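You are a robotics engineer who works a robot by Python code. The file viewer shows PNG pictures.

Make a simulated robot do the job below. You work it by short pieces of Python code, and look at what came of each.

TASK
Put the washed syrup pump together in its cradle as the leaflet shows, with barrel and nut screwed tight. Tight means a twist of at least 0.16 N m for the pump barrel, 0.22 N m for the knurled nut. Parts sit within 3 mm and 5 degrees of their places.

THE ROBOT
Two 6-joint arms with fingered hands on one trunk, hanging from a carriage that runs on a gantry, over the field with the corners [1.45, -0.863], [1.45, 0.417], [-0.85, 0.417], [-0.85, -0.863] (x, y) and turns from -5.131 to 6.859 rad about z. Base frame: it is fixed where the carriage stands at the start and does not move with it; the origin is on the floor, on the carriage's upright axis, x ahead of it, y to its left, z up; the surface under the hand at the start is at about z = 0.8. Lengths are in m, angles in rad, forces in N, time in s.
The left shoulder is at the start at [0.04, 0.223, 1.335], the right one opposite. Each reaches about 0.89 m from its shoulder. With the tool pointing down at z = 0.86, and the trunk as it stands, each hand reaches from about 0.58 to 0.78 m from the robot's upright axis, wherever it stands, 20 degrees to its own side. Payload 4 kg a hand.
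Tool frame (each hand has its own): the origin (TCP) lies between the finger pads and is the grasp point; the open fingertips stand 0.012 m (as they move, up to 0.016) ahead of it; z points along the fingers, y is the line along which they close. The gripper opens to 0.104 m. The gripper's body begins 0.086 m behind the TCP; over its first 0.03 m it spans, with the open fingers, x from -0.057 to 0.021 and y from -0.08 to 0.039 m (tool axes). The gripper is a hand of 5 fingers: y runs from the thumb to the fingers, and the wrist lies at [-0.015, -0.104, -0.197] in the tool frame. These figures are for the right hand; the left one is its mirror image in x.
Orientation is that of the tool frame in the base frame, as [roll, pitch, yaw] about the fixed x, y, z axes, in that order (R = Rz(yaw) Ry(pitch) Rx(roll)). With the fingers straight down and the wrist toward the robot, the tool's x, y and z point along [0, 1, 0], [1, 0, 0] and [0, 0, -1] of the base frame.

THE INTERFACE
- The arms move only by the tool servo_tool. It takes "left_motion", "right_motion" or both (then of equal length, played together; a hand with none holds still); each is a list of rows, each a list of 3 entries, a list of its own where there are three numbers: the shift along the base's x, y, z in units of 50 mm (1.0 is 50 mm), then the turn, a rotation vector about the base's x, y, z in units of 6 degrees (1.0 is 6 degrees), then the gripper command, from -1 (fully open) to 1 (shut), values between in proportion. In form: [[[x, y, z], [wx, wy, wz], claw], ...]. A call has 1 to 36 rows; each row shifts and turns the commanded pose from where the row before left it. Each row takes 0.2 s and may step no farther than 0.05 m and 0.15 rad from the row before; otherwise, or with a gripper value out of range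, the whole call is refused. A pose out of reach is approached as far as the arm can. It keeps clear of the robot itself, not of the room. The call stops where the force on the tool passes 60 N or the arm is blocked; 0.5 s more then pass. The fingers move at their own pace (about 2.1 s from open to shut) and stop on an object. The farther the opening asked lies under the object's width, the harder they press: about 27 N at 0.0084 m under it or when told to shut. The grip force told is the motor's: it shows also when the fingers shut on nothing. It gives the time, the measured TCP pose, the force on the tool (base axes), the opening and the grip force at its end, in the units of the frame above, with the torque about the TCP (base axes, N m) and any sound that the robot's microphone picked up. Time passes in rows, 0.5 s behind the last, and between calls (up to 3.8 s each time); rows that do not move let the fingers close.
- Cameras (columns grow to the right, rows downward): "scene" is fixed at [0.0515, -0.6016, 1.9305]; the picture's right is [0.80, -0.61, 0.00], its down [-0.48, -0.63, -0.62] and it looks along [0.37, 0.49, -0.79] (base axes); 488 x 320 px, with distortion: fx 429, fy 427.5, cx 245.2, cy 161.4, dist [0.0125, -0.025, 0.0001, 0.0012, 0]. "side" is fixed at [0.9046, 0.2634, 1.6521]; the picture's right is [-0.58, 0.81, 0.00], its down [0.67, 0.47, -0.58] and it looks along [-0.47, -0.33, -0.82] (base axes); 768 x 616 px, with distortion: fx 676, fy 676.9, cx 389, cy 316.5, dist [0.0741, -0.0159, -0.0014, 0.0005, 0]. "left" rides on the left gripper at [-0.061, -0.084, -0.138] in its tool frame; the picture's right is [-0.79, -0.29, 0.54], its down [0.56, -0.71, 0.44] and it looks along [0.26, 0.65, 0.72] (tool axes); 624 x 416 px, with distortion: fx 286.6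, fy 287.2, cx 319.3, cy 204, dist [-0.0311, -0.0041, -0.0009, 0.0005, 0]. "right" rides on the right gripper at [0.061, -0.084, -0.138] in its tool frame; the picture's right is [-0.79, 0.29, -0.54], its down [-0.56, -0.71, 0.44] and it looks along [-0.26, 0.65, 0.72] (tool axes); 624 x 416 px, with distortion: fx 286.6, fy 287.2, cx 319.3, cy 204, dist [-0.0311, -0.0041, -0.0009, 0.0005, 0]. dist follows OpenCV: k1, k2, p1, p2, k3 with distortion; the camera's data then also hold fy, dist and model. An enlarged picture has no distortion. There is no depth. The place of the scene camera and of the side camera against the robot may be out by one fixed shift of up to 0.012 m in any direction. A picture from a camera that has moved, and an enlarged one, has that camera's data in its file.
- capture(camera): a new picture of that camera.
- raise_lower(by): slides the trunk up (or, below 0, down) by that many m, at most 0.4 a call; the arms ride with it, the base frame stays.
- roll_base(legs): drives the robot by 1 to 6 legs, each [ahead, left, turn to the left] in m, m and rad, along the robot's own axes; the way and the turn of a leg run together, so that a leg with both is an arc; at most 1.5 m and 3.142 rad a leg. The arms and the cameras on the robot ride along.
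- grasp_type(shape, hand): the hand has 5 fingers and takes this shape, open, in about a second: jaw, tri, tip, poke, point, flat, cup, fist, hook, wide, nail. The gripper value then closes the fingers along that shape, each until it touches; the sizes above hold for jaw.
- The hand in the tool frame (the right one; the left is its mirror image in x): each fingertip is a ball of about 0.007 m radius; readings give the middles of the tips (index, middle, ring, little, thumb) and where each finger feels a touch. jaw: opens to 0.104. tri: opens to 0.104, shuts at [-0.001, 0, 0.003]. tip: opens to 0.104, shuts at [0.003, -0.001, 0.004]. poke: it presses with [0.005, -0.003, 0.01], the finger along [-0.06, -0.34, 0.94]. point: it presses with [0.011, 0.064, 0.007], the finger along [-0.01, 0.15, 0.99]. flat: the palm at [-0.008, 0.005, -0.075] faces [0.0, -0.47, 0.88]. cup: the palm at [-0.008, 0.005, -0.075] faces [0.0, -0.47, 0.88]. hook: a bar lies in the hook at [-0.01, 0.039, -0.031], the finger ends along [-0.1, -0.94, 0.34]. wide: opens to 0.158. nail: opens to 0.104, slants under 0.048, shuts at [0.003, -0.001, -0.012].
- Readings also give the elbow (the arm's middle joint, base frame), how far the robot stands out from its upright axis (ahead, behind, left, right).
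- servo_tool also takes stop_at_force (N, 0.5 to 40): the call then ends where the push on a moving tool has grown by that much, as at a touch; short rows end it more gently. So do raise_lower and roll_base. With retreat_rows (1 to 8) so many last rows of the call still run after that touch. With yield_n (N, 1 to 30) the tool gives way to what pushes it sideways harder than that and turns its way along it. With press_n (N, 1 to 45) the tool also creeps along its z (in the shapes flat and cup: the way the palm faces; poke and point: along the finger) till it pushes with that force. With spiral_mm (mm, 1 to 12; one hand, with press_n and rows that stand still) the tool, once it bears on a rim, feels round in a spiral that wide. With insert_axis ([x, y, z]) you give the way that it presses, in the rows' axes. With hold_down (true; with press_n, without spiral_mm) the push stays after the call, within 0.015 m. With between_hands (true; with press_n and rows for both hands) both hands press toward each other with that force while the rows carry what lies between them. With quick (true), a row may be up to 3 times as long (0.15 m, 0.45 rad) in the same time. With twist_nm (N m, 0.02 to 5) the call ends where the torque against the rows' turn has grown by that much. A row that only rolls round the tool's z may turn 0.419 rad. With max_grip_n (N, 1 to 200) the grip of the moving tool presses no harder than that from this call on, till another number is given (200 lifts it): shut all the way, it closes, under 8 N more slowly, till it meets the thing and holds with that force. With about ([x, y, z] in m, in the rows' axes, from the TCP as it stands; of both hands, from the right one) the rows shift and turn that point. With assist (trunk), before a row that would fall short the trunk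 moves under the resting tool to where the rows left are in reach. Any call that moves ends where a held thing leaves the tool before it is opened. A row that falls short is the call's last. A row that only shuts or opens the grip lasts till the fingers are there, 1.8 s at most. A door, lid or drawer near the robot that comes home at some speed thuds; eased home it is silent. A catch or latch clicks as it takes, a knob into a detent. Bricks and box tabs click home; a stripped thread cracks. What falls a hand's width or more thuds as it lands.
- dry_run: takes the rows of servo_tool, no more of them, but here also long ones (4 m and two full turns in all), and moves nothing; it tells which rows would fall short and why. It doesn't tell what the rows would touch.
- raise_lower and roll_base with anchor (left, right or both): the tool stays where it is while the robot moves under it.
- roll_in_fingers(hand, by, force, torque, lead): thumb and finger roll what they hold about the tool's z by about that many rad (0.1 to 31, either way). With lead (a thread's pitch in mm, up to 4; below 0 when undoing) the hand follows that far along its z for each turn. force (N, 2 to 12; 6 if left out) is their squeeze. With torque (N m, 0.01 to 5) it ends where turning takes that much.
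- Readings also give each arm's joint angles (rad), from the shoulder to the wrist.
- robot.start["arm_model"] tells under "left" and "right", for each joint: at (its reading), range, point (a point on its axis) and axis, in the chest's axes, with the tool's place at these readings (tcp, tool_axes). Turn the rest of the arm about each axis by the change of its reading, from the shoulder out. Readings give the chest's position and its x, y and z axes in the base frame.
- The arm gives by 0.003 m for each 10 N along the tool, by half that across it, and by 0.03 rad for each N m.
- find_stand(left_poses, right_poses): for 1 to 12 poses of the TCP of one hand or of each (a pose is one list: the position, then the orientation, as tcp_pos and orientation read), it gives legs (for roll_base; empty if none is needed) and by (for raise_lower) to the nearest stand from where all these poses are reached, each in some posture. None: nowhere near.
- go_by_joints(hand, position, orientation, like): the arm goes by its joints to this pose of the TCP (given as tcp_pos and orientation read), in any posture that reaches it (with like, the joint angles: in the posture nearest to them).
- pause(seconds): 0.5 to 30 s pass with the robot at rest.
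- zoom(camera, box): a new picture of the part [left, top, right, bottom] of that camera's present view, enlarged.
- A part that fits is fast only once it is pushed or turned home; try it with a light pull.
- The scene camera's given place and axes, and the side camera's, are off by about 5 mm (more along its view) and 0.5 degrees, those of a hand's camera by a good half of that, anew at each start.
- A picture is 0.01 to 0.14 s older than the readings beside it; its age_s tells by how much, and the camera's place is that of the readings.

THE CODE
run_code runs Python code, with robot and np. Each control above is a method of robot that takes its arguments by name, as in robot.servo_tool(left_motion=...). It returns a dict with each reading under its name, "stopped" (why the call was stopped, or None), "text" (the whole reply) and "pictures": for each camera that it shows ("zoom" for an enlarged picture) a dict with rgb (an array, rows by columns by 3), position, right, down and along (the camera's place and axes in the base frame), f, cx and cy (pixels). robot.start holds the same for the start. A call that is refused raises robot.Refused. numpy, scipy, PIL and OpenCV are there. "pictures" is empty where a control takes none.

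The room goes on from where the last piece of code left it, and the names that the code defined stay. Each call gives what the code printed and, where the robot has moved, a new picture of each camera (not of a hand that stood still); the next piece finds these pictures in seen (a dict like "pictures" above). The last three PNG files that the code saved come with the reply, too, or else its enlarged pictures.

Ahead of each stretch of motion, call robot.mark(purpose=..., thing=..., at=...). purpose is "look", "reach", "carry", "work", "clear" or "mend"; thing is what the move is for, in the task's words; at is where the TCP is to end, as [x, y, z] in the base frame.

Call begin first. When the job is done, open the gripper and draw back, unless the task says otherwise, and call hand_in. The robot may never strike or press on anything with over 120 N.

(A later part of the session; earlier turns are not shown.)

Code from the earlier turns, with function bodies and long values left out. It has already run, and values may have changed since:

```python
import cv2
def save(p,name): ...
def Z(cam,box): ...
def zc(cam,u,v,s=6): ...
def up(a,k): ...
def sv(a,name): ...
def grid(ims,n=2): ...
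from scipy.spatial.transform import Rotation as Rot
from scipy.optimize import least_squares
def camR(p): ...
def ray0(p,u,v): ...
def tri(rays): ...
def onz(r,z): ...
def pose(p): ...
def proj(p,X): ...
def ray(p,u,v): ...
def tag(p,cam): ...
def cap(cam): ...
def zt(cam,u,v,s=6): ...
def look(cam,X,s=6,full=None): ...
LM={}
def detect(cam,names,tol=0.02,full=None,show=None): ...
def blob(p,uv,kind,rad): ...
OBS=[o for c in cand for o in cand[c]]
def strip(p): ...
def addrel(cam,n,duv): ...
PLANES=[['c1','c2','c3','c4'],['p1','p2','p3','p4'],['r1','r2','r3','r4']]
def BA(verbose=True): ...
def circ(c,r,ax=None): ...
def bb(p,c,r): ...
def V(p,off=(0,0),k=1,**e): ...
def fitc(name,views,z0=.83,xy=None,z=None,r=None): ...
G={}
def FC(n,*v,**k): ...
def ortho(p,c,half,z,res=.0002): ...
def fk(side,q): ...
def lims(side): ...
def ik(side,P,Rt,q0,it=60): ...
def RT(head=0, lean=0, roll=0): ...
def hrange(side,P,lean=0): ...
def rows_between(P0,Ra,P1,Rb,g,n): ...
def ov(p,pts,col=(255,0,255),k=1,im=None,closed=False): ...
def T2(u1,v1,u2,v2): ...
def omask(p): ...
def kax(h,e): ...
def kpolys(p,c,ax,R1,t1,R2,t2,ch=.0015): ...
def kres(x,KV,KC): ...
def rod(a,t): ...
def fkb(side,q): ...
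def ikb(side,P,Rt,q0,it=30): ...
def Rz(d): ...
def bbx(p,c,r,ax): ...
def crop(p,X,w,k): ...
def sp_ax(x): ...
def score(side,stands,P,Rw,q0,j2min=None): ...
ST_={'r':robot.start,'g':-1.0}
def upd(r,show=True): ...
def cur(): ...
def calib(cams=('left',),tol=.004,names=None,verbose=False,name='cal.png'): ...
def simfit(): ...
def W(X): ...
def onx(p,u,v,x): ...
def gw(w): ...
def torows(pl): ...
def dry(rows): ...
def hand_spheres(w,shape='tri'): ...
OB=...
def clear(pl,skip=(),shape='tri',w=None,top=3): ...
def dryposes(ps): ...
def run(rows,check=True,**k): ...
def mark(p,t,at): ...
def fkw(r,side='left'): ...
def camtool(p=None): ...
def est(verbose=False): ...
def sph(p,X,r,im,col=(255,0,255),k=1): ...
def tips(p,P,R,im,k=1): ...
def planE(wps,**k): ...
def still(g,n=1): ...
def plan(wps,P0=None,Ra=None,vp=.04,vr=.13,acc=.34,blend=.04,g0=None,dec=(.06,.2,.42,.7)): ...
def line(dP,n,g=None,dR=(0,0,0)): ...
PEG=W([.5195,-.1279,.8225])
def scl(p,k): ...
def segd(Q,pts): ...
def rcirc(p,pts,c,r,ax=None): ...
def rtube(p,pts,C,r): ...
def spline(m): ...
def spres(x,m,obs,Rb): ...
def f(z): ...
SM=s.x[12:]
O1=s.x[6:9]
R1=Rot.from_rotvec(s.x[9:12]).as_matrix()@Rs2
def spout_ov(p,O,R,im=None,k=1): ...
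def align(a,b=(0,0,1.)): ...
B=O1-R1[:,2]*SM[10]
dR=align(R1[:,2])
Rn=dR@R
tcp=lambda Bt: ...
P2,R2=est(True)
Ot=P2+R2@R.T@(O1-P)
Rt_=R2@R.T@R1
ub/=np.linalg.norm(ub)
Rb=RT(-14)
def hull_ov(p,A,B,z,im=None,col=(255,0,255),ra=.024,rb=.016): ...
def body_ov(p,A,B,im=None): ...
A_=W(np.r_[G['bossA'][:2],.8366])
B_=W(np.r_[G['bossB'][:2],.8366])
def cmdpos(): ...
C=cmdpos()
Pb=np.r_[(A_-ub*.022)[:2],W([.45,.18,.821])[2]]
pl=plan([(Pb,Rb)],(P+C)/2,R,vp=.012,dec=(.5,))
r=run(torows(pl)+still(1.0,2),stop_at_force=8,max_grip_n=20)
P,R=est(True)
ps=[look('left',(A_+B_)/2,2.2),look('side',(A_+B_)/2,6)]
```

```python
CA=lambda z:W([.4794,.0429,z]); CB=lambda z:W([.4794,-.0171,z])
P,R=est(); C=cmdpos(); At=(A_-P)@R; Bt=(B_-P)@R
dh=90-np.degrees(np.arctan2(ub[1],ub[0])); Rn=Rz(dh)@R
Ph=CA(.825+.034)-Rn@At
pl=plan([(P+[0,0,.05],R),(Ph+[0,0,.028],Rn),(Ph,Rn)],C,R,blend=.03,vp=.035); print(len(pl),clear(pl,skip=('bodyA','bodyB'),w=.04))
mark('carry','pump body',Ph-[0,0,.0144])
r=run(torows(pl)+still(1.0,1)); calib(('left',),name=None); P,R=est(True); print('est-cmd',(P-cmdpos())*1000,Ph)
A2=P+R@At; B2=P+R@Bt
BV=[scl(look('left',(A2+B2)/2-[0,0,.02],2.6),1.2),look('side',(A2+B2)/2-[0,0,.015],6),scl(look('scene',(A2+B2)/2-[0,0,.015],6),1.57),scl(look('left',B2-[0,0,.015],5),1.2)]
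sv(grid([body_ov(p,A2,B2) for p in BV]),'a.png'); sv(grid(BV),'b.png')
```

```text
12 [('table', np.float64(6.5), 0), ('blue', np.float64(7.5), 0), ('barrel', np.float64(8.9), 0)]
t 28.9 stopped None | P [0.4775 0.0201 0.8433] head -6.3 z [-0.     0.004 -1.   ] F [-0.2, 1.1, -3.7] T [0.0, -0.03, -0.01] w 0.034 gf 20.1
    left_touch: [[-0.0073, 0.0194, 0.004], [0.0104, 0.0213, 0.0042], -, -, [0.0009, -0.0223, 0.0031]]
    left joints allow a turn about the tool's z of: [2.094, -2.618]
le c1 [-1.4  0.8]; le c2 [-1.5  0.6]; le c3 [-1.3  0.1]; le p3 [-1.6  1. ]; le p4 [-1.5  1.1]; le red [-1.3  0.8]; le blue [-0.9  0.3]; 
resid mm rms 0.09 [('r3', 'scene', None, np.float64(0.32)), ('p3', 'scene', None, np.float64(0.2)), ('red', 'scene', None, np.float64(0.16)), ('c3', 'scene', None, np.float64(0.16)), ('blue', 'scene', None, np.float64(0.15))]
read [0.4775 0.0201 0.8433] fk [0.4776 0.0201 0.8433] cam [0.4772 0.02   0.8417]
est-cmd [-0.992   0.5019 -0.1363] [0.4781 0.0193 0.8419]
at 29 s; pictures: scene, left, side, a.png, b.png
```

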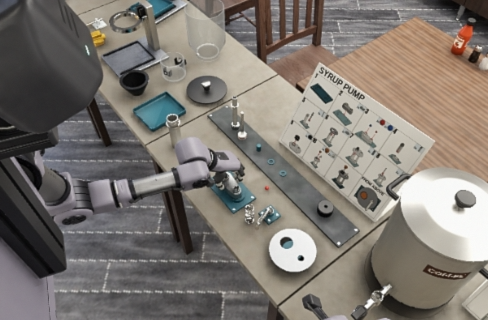

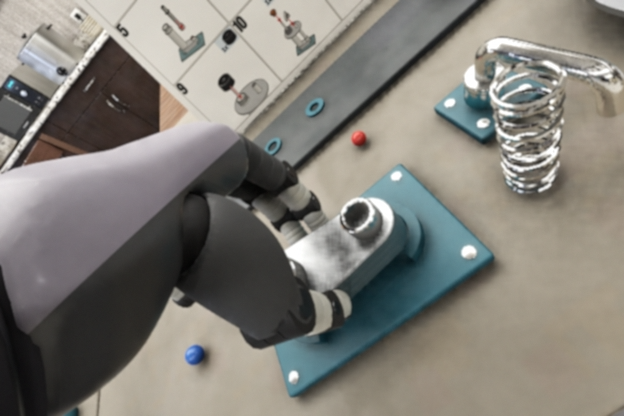

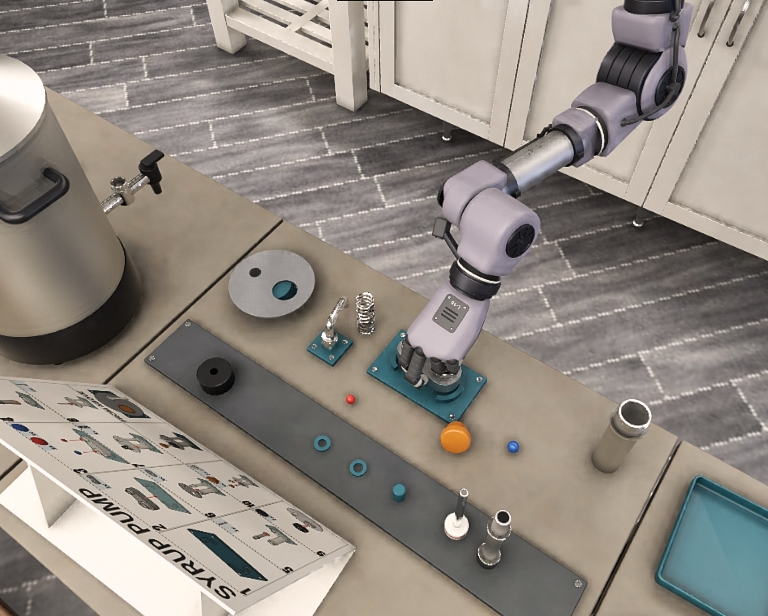

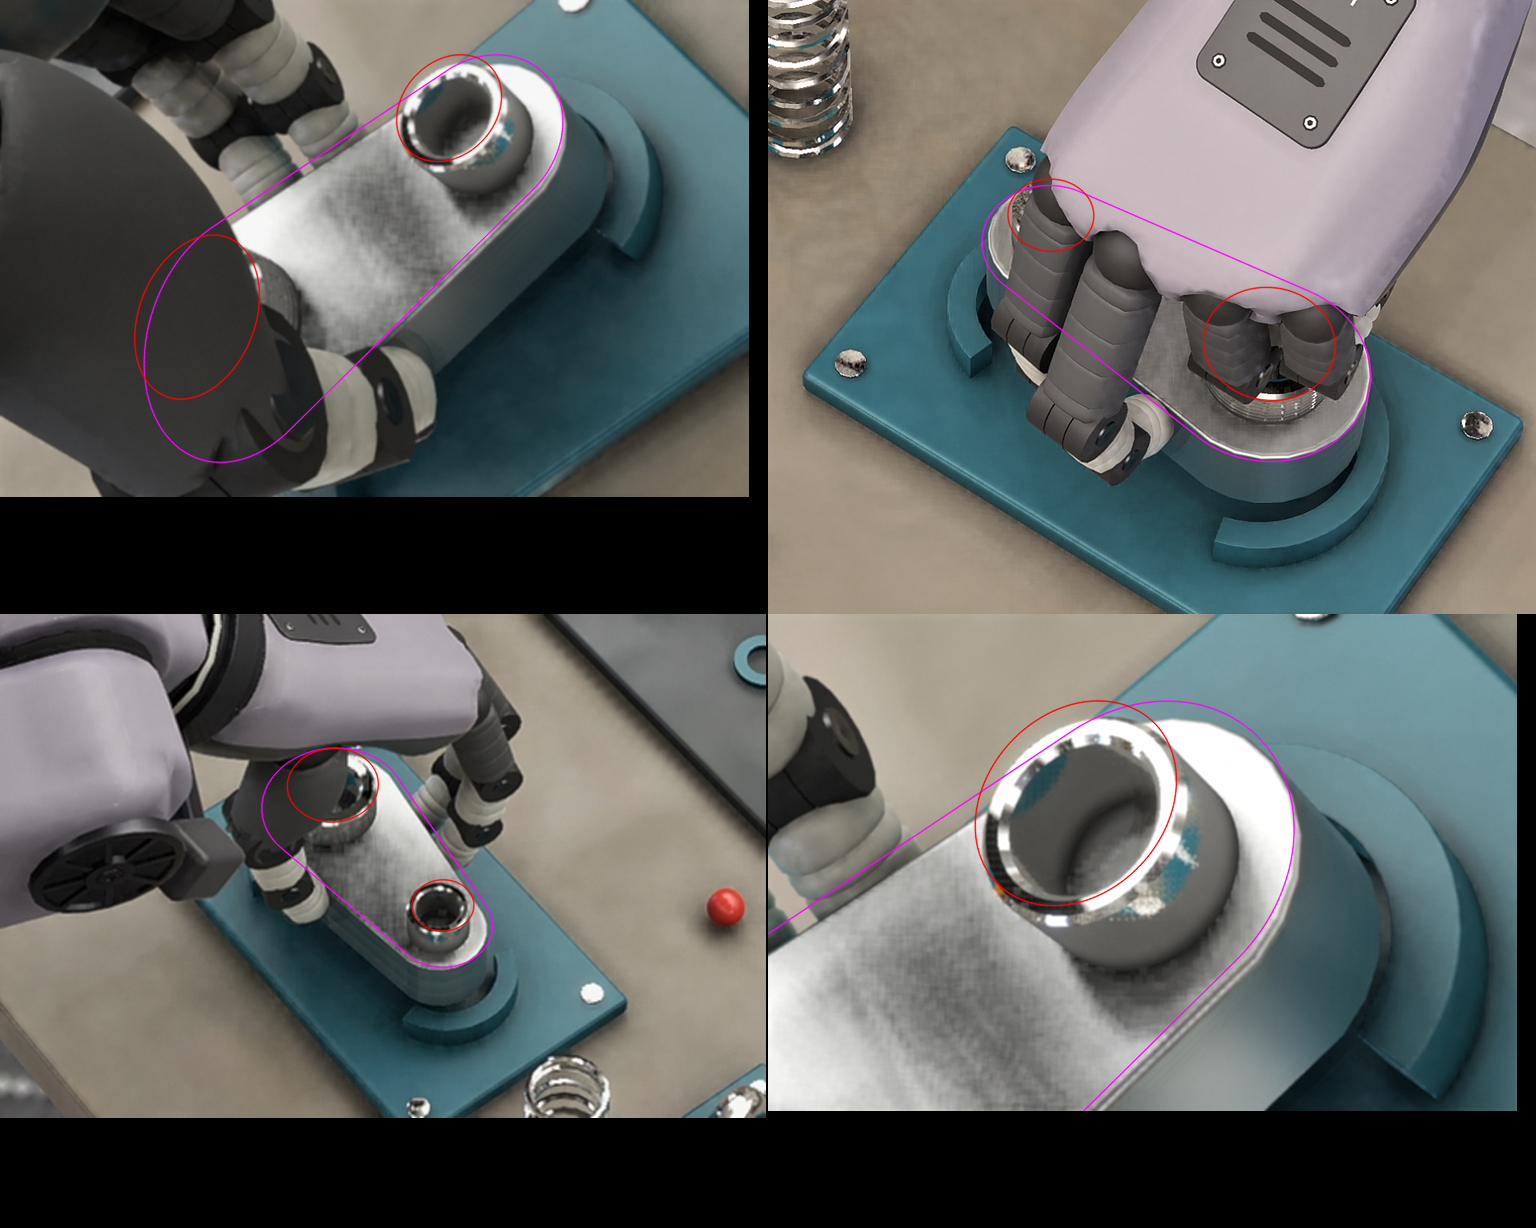

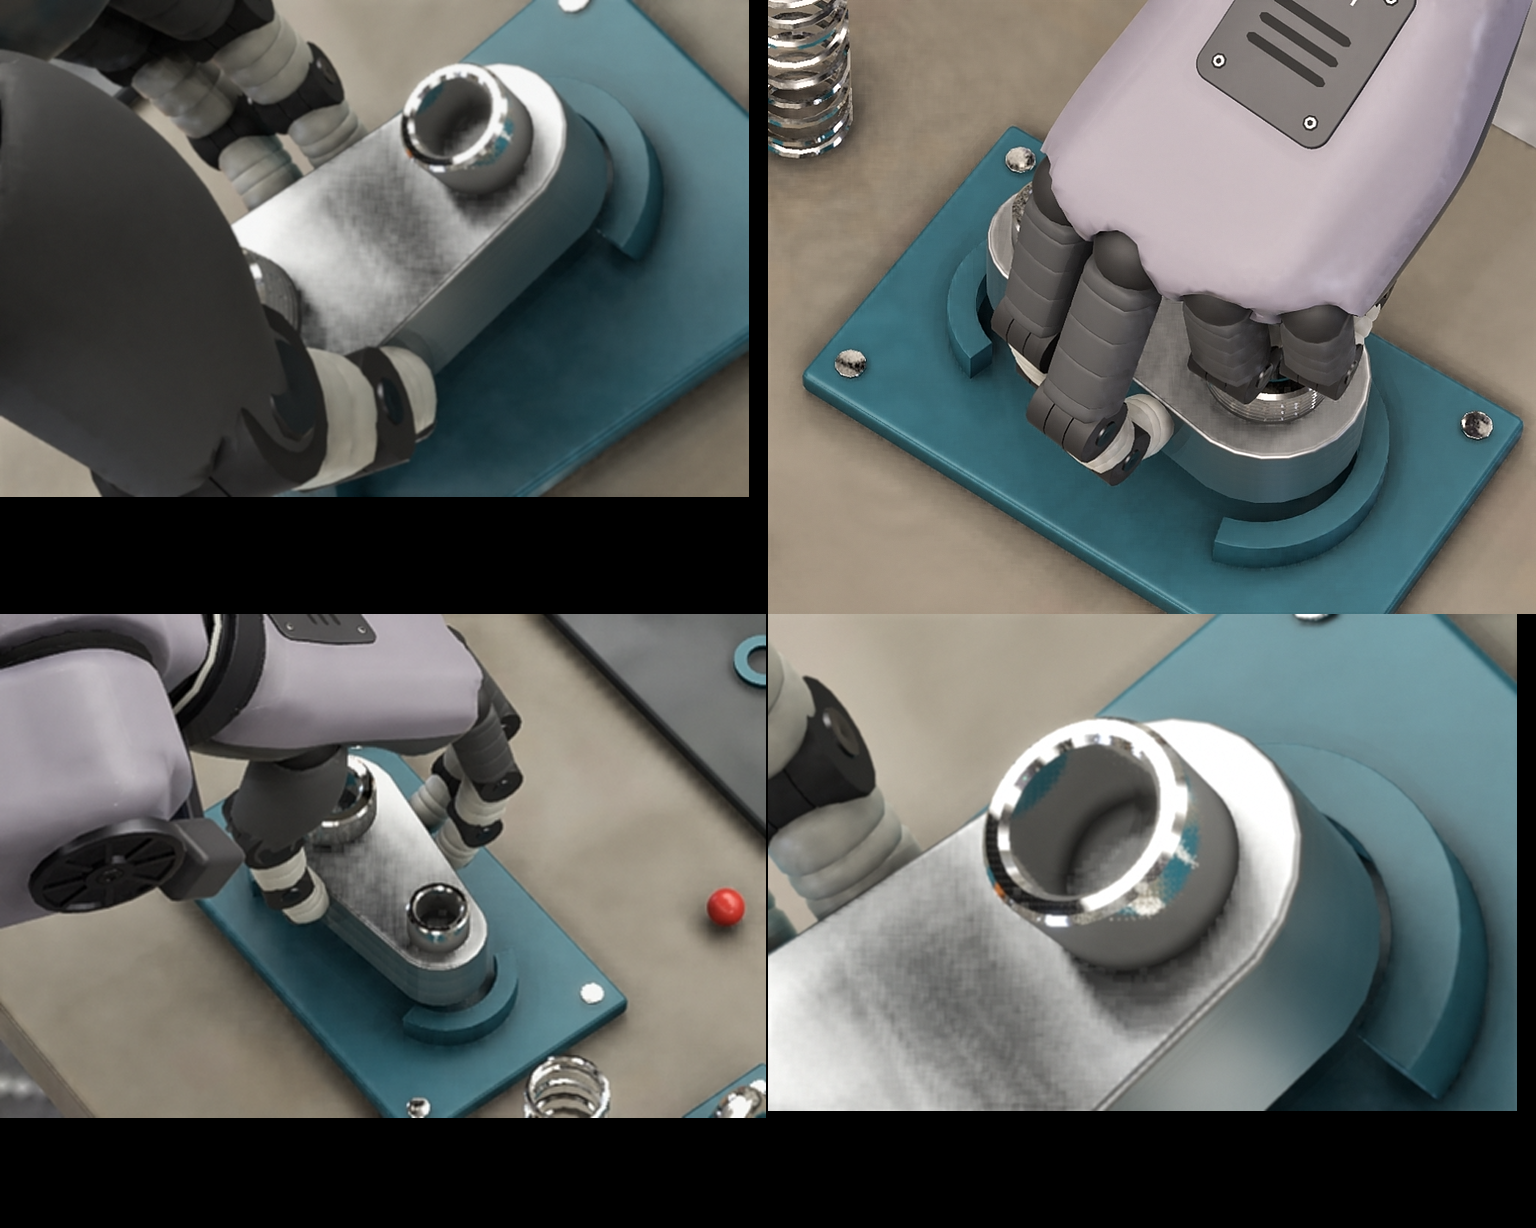

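```python
def rpoly(p,pts,X):
    Q=proj(p,X); h=cv2.convexHull(Q.astype(np.float32),returnPoints=False)[:,0]; Q=Q[h]; Qc=np.vstack([Q,Q[:1]]); pts=np.asarray(pts,float); d=segd(Qc,pts)
    e=Qc[1:]-Qc[:-1]; cr=e[None,:,0]*(pts[:,None,1]-Q[None,:,1])-e[None,:,1]*(pts[:,None,0]-Q[None,:,0]); ins=(cr>0).all(1)|(cr<0).all(1)
    o,R=pose(p); return np.where(ins,-d,d)*((X.mean(0)-o)@R[:,2])/p['f']*1000
bo=[(BV[3],(768,614),'top',[(800,930),(900,867),(975,821),(1170,719),(1215,725),(1270,758),(1298,815),(1298,875),(1260,950),(1200,1010),(1110,1100)]),
(BV[0],(0,0),'top',[(240,219),(320,168),(400,119),(495,64),(545,80),(565,120),(553,180),(480,250),(390,338)]),
(BV[1],(768,0),'top',[(988,235),(997,208),(1015,192),(995,268),(1140,390),(1210,445),(1265,459),(1320,450),(1358,418),(1368,380)]),
(BV[2],(0,614),'top',[(380,762),(415,815),(450,865),(488,925),(478,957),(445,968),(410,958),(370,924),(330,888)]),
(BV[3],(768,614),'bot',[(1370,880),(1379,940),(1358,1015),(1320,1060),(1270,1105)]),(BV[0],(0,0),'bot',[(585,228),(520,292),(450,360)]),
(BV[1],(768,0),'bot',[(1170,452),(1215,490),(1260,502),(1310,494),(1345,470)]),(BV[2],(0,614),'bot',[(400,992),(430,1005),(465,1002)]),
(BV[3],(768,614),'boss',[(983,850),(1000,785),(1050,733),(1105,718),(1160,738),(1040,922),(1000,900)]),(BV[3],(768,614),'hole',[(1010,835),(1040,772),(1100,745),(1150,770),(1158,815),(1120,875),(1065,896),(1022,875)])]
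def f(x):
    Rb_=Rot.from_rotvec(x[3:6]).as_matrix(); r=[]
    for p,off,k,pts in bo:
        pts=np.array(pts,float)-off
        if k in('top','bot'):
            z=0 if k=='top' else -x[6]; r+=list(rpoly(p,pts,x[:3]+np.vstack([circ([0,0,z],.024+x[7]),circ([0,-.06,z],.016+x[7])])@Rb_.T))
        else: r+=list(rcirc(p,pts,x[:3]+Rb_@[0,-.06,x[8]],x[9] if k=='boss' else x[10],Rb_[:,2]))
    return np.array(r)
s=least_squares(f,np.r_[A2-[0,0,.012],0,0,0,.022,0,.012,.01,.007],x_scale=[1e-3]*3+[.02]*3+[1e-3]*5,loss='soft_l1',f_scale=.3); x=s.x
print(x[:3],'rot deg',np.degrees(x[3:6]),'dims',x[6:]*1000,'rms',np.sqrt(np.mean(s.fun**2)))
Rb_=Rot.from_rotvec(x[3:6]).as_matrix(); bA=x[:3]-Rb_[:,2]*x[6]; bB=bA+Rb_@[0,-.06,0]
print('A off',(bA-CA(.8106))*1000,'B off',(bB-CB(.8106))*1000, 'centre by screws',np.mean([LM[n]['X'] for n in PLANES[0]],0),W([.4794,.0169,.8114]))
```

```text
[0.4778 0.044  0.8454] rot deg [ 0.0295  2.4753 -0.7291] dims [20.5252 -0.138  11.0337 10.3214  7.4871] rms 0.39934595653595284
A off [-2.6013  0.4871 15.4719] B off [-3.3885  0.5903 15.4564] centre by screws [0.4795 0.0176 0.8102] [0.4795 0.0175 0.8102]
at 29 s; pictures: none, as the robot has not moved
```

```python
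i=0
for p,off,k,pts in bo: print(p['cam'],k,s.fun[i:i+len(pts)].round(2)); i+=len(pts)
def bodyov2(p,x):
    Rb_=Rot.from_rotvec(x[3:6]).as_matrix(); im=None
    for z in(0,-x[6]):
        X=np.vstack([circ([0,0,z],.024+x[7]),circ([0,-.06,z],.016+x[7])]); h=cv2.convexHull(X[:,:2].astype(np.float32),returnPoints=False)[:,0]
        im=ov(p,x[:3]+X[h]@Rb_.T,(255,0,255),1,im,True)
    im=ov(p,circ(x[:3]+Rb_@[0,-.06,x[8]],x[9],Rb_[:,2]),(255,0,0),1,im,True); im=ov(p,circ(x[:3]+Rb_@[0,0,x[8]],.015,Rb_[:,2]),(255,0,0),1,im,True)
    for c_,r_ in((CA(.8206),.0316),(CB(.8206),.0236),(CA(.8206),.0246),(CB(.8206),.0166)): im=ov(p,circ(c_,r_),(255,255,0),1,im,True)
    return im
sv(grid([bodyov2(p,x) for p in BV]),'a.png')
```

```text
left top [ 0.31  0.13 -0.11  0.06 -0.04  0.07  0.11  0.19 -0.1  -0.18  0.07]
left top [-0.1  -0.29 -0.79  0.09 -0.04 -0.    0.68  0.1   0.31]
side top [-0.16  0.31  0.3  -0.02  0.07  0.02 -0.52  0.04  0.23 -0.56]
scene top [ 1.13 -0.72 -0.33  0.29  0.99 -0.11 -0.77 -0.72 -1.02]
left bot [ 0.09 -0.14  0.06  0.04 -0.14]
left bot [-0.62 -0.39 -0.13]
side bot [-0.81  0.02  0.02  0.13  0.26]
scene bot [0.55 0.31 1.27]
left boss [ 0.06  0.09  0.15 -0.14 -0.43 -0.01  0.19]
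left hole [ 0.01 -0.02 -0.11 -0.09  0.04  0.02  0.12  0.03]
at 29 s; pictures: a.png
```

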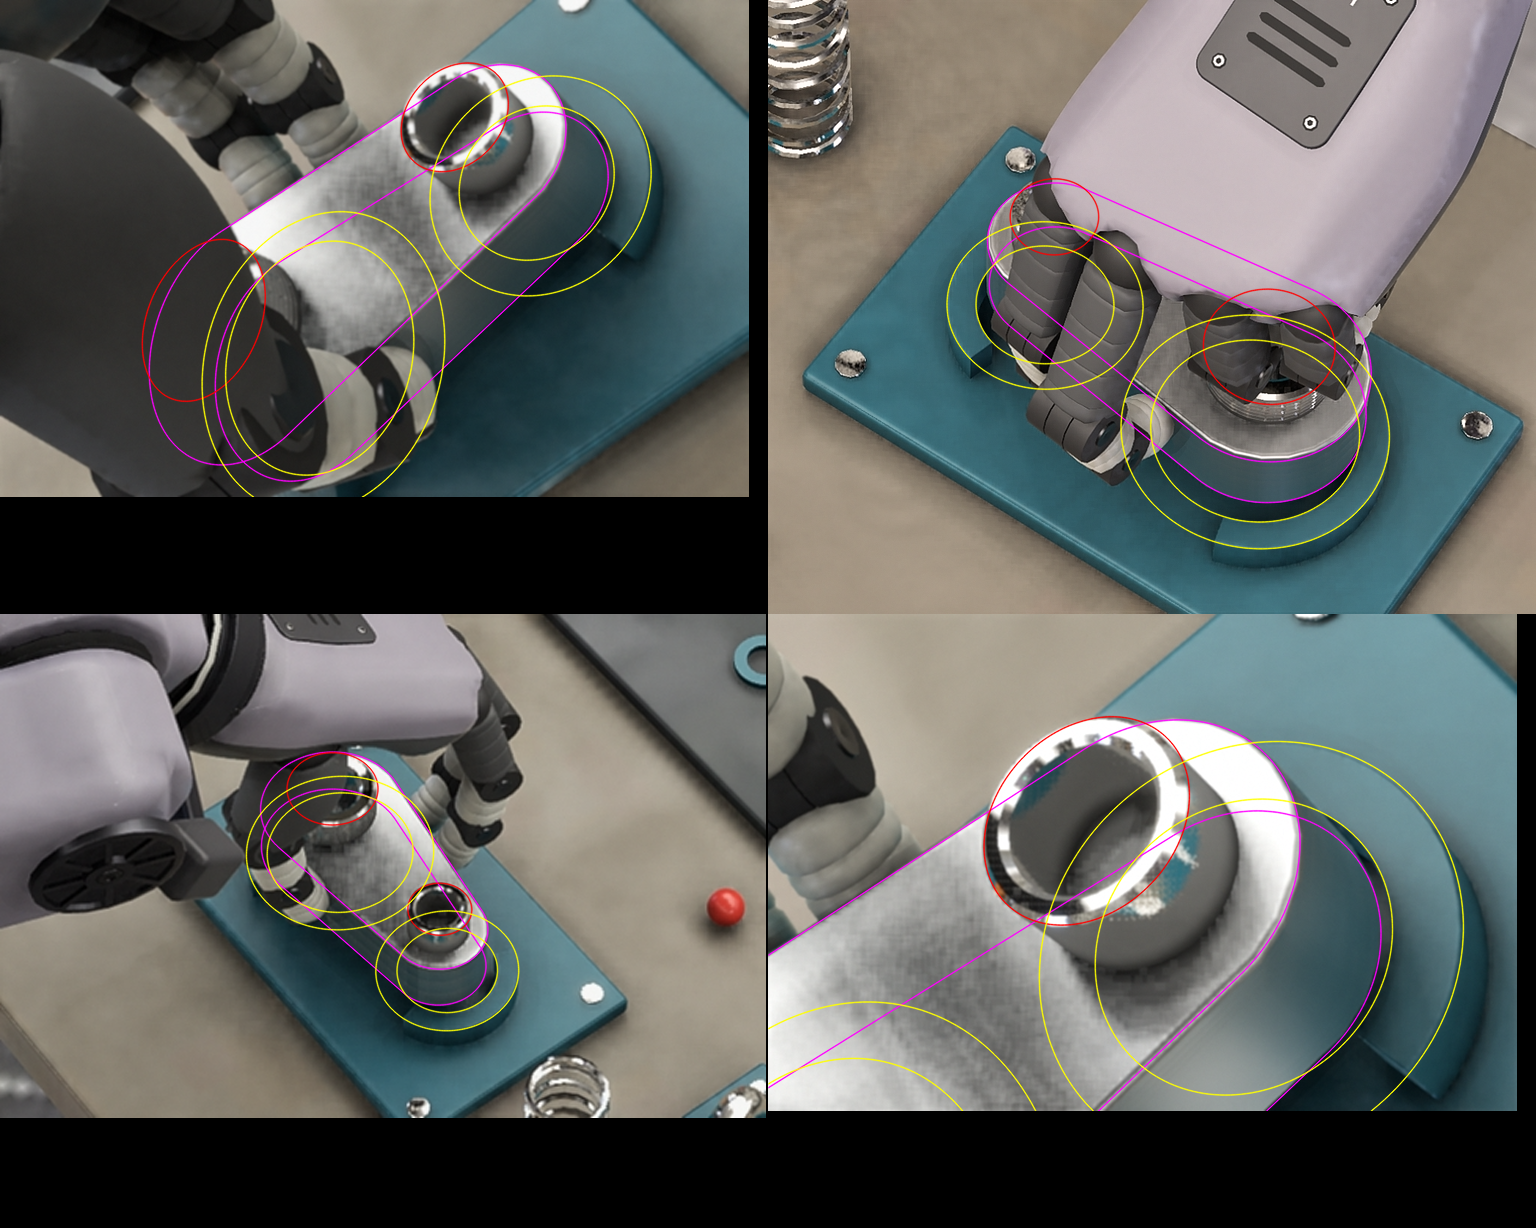

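```python
P,R=est(); dR=Rb_.T; Rn=dR@R; tcp=lambda A:A+dR@(P-bA)
pl=plan([(tcp(CA(.8235)),Rn),(tcp(CA(.8085)),Rn)],P,R,vp=.003,vr=.025,blend=.001,acc=1,dec=()); print(len(pl))
r=run(torows(pl),stop_at_force=4.5); calib(('left',),name=None); P2,R2=est(True); print('seat tcp',tcp(CA(.8106)))
x2=x.copy(); x2[:3]=CA(.8106)+[0,0,x[6]]; x2[3:6]=0
ps=[scl(look('left',CB(.83),3.5),1.2),look('side',CA(.82)-[0,.02,0],6),scl(look('scene',CB(.83),6),1.57)]
sv(grid([bodyov2(p,x2) for p in ps]),'a.png')
```

```text
8
t 31.0 stopped stopped in row 7 (left hand): the force on the tool changed by as much as was asked; the commanded pose now lies on the row's line, as far along as the tool got | P [0.4808 0.018  0.8285] head -5.5 z [ 0.042  0.003 -0.999] F [0.2, 0.1, -1.8] T [0.01, 0.07, 0.0] w 0.0341 gf 20.2
    left_touch: [[-0.0076, 0.0202, 0.0035], [0.01, 0.0214, 0.0041], -, -, [0.0004, -0.0219, 0.0028]]
    left joints allow a turn about the tool's z of: [2.094, -2.618]
    stopped in row 7 (left hand): the force on the tool changed by as much as was asked; the commanded pose now lies on the row's line, as far along as the tool got
le c1 [ 1.2 -1. ]; le c2 [ 1.1 -1.2]; le c3 [ 1.8 -1.5]; le p3 [ 0.8 -0.9]; le p4 [ 0.9 -0.9]; le red [ 1.2 -0.9]; le blue [ 2.2 -1.2]; 
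resid mm rms 0.09 [('r3', 'scene', None, np.float64(0.35)), ('blue', 'scene', None, np.float64(0.21)), ('p3', 'scene', None, np.float64(0.18)), ('red', 'scene', None, np.float64(0.17)), ('r1', 'left', ('left', 3), np.float64(0.14))]
read [0.4808 0.018  0.8285] fk [0.4794 0.0192 0.829 ] cam [0.4798 0.0188 0.8275]
seat tcp [0.4796 0.0193 0.8268]
at 31 s; pictures: scene, left, side, a.png
```

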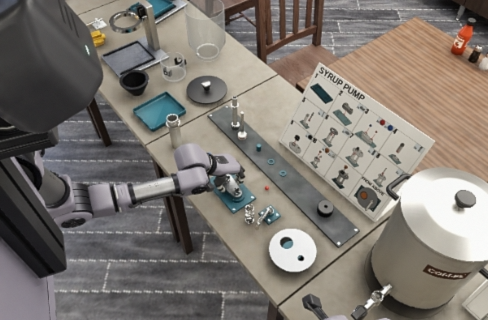

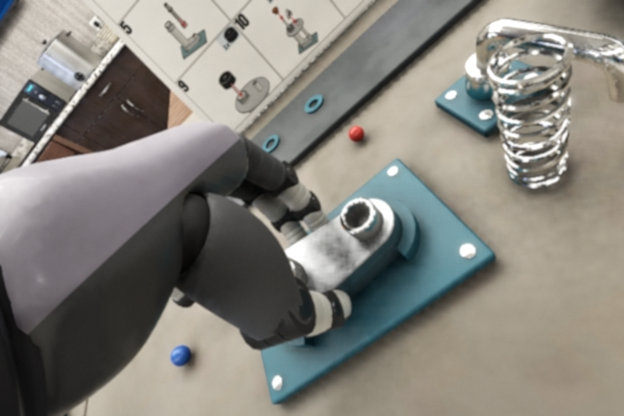

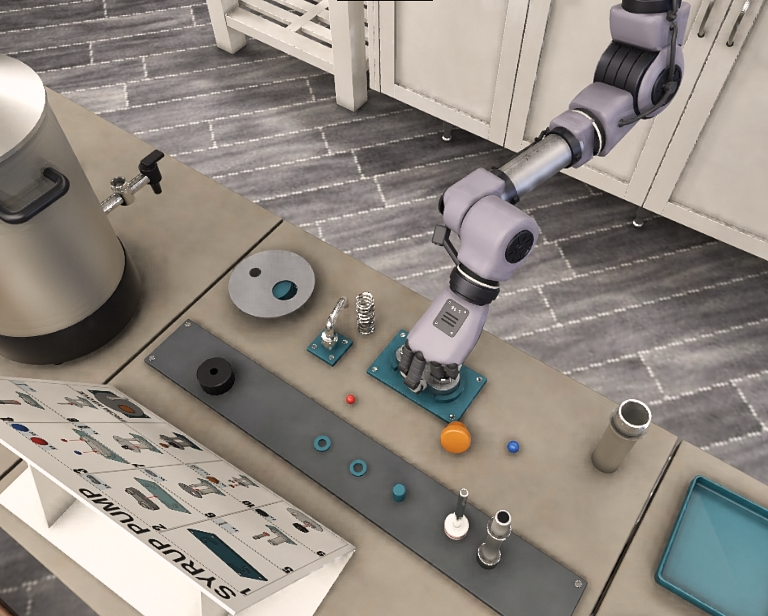

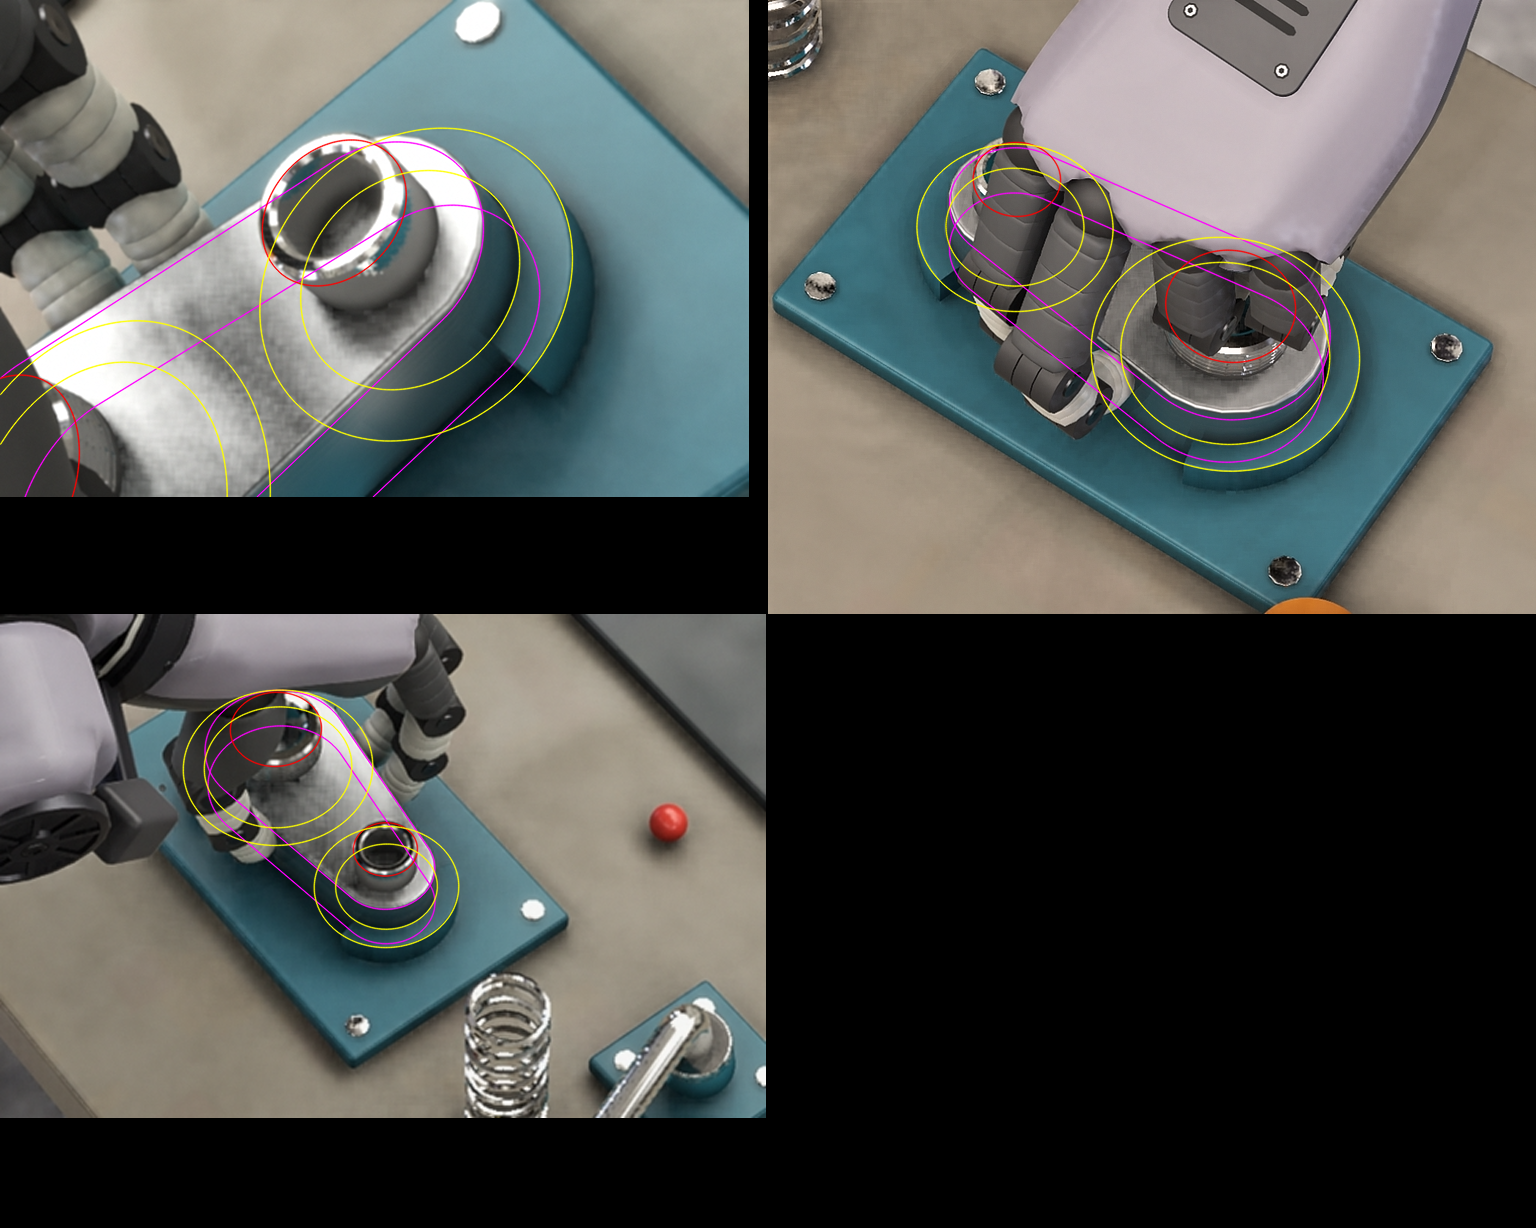

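```python
P,R=est(); C=cmdpos()
OB['bodyA']=('c',.4794,.0429,.024,.8,.8446); OB['bodyB']=('c',.4794,-.0171,.016,.8,.8446)
mark('clear','pump body',P+[0,0,.05])
r=run(still(gw(.054),1),check=False)
BL=LM['blue']['X'].copy(); ZT=W([.5,.17,.8026])[2]; print(BL,ZT)
Rb=RT(5); Pb=np.r_[BL[:2],ZT+.0128]-Rb@[.001,-.001,0]
print(clear([(Pb,Rb,gw(.026))],skip=('blue',)))
pl=plan([(P+[0,0,.055],R,gw(.054)),(Pb+[0,-.01,.068],Rb,gw(.028)),(Pb+[0,0,.02],Rb,gw(.026))],C,R,blend=.03,vp=.035); print(len(pl),clear(pl,skip=('bodyA','bodyB')))
mark('reach','blue ball',Pb)
r=run(torows(pl)); calib(('left',),names=['c1','c2','c3','c4','red'],name=None); P,R=est(True); print('est-cmd',(P-cmdpos())*1000,pl[-1][0],r['left_fingertips'])
x2[2]=CA(.8326)[2]; x2[6]=.022
ps=[look('left',BL+[0,0,.01],3.5),look('side',BL,6),look('side',CA(.82)-[0,.02,0],6),scl(look('scene',CB(.83),6),1.57)]
sv(grid([sph(p,BL,.008,tips(p,P,R,None)) for p in ps[:2]]+[bodyov2(p,x2) for p in ps[2:]]),'a.png')
```

```text
t 33.2 stopped None | P [0.4808 0.018  0.8285] head -5.5 z [ 0.044  0.004 -0.999] F [0.5, 0.0, 0.5] T [-0.03, 0.02, -0.02] w 0.0536 gf 0.0
    left_mean force: [-0.02, -0.18, -0.3]
    left joints allow a turn about the tool's z of: [2.094, -2.618]
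[0.5056 0.173  0.8098] 0.8019952419243316
[('table', np.float64(1.3), 0), ('barrel', np.float64(22.6), 0), ('knob', np.float64(25.3), 0)]
12 [('cradle', np.float64(6.9), 0), ('blue', np.float64(10.6), 11), ('table', np.float64(14.9), 0)]
t 35.7 stopped None | P [0.5066 0.1729 0.8347] head 5.1 z [ 0.003  0.    -1.   ] F [-0.3, 0.0, 1.1] T [0.01, -0.02, 0.02] w 0.0251 gf 0.0
    left joints allow a turn about the tool's z of: [1.222, -1.92]
le c3 [-0.2 -0.2]; le c4 [0.1 0.1]; 
resid mm rms 0.09 [('r3', 'scene', None, np.float64(0.36)), ('blue', 'scene', None, np.float64(0.22)), ('p3', 'scene', None, np.float64(0.18)), ('red', 'scene', None, np.float64(0.17)), ('r1', 'left', ('left', 3), np.float64(0.14))]
read [0.5066 0.1729 0.8347] fk [0.5051 0.1732 0.8348] cam [0.5057 0.1725 0.8344]
est-cmd [-1.0021  0.5224 -0.3752] [0.5066 0.1721 0.8348] [[-0.007, 0.0199, 0.0044], [0.0104, 0.019, 0.0037], [0.0265, -0.0072, -0.055], [0.0423, -0.0088, -0.0623], [-0.0001, -0.0215, 0.003]]
at 36 s; pictures: scene, left, side, a.png
```

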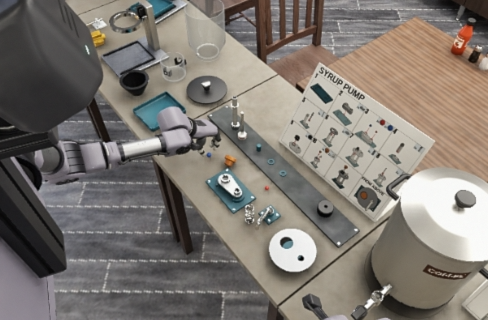

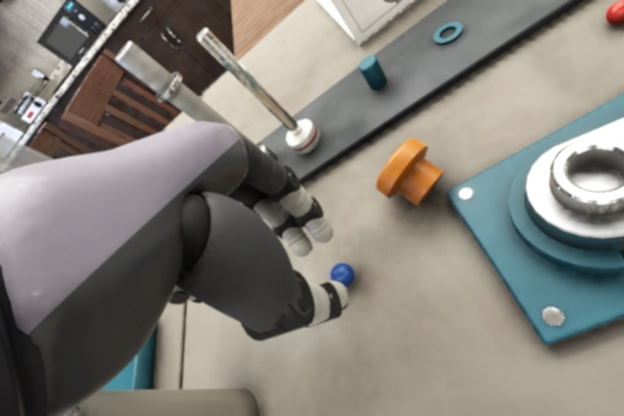

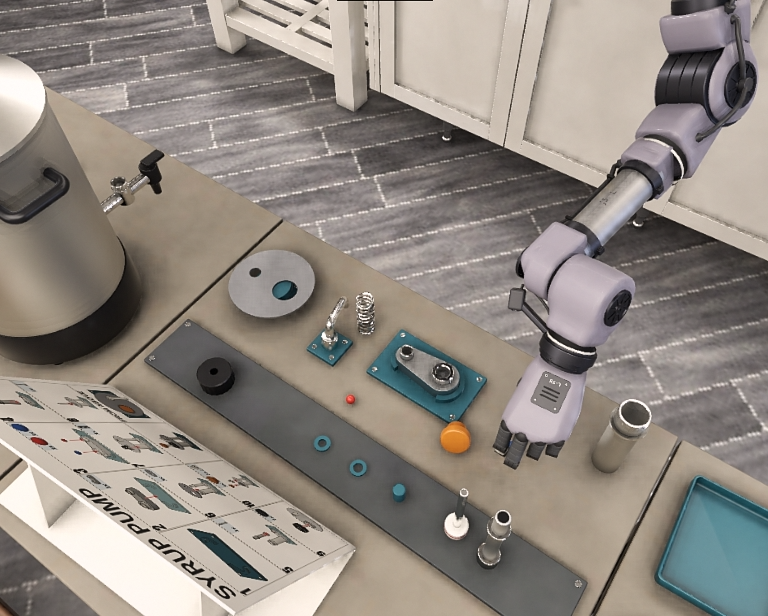

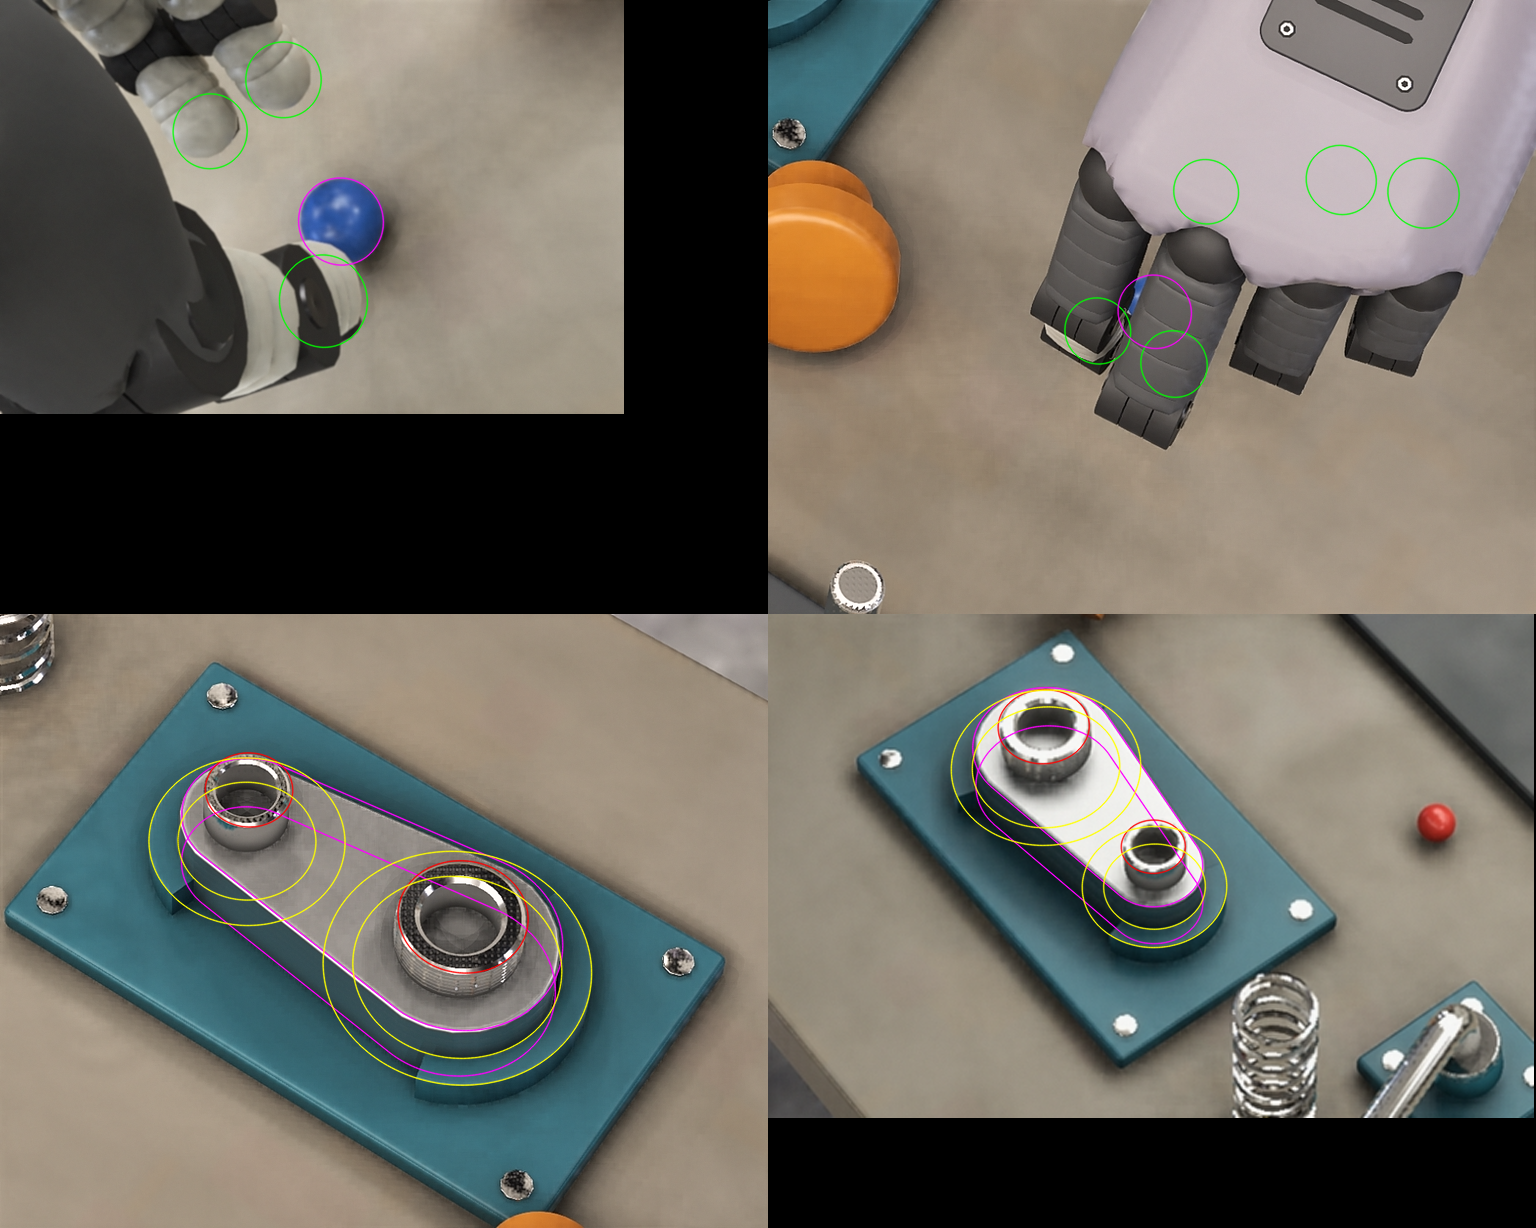

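```python
P,R=est(); C=cmdpos(); BL=LM['blue']['X'].copy(); ZT=W([.5,.17,.8026])[2]
Pb=np.r_[BL[:2],ZT+.012]-Rb@[.0014,-.0015,0]
pl=plan([(Pb,Rb)],P*.7+C*.3,R,vp=.008,dec=(.4,))
r=run(torows(pl)+still(1.0,2),stop_at_force=5,max_grip_n=6); print(r['left_fingertips'],Pb)
LM['blue']['on']=False
calib(('left',),names=['c1','c2','c3','c4','red'],name=None); P,R=est(True); print('est-cmd',(P-cmdpos())*1000)
ps=[look('left',BL,5),scl(look('scene',BL,6),1.3)]
sv(grid([sph(p,BL,.008,tips(p,P,R,None)) for p in ps]),'a.png')
```

```text
t 38.6 stopped None | P [0.5071 0.1723 0.8157] head 5.1 z [ 0.005  0.    -1.   ] F [-0.8, 0.1, 1.6] T [-0.02, -0.02, -0.01] w 0.0073 gf 4.6
    left_mean force: [-0.21, -0.12, 0.98]
    left_touch: [[-0.0044, 0.0056, 0.0058], [0.006, 0.0036, 0.0061], -, -, [0.0012, -0.0065, 0.0051]]
    left joints allow a turn about the tool's z of: [1.047, -1.745]
[[-0.0058, 0.0111, 0.0039], [0.0097, 0.0087, 0.005], [0.0269, -0.0069, -0.0578], [0.0418, -0.009, -0.0651], [-0.0002, -0.0125, 0.0036]] [0.5072 0.1718 0.814 ]
le c3 [1.8 1.1]; le c4 [1.1 0. ]; 
resid mm rms 0.09 [('r3', 'scene', None, np.float64(0.34)), ('blue', 'scene', None, np.float64(0.22)), ('red', 'scene', None, np.float64(0.17)), ('p3', 'scene', None, np.float64(0.17)), ('c4', 'left', ('left', 15), np.float64(0.16))]
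read [0.5071 0.1723 0.8157] fk [0.5074 0.1731 0.817 ] cam [0.5069 0.1731 0.8159]
est-cmd [-0.5988  1.6803  1.488 ]
at 39 s; pictures: scene, left, side, a.png
```

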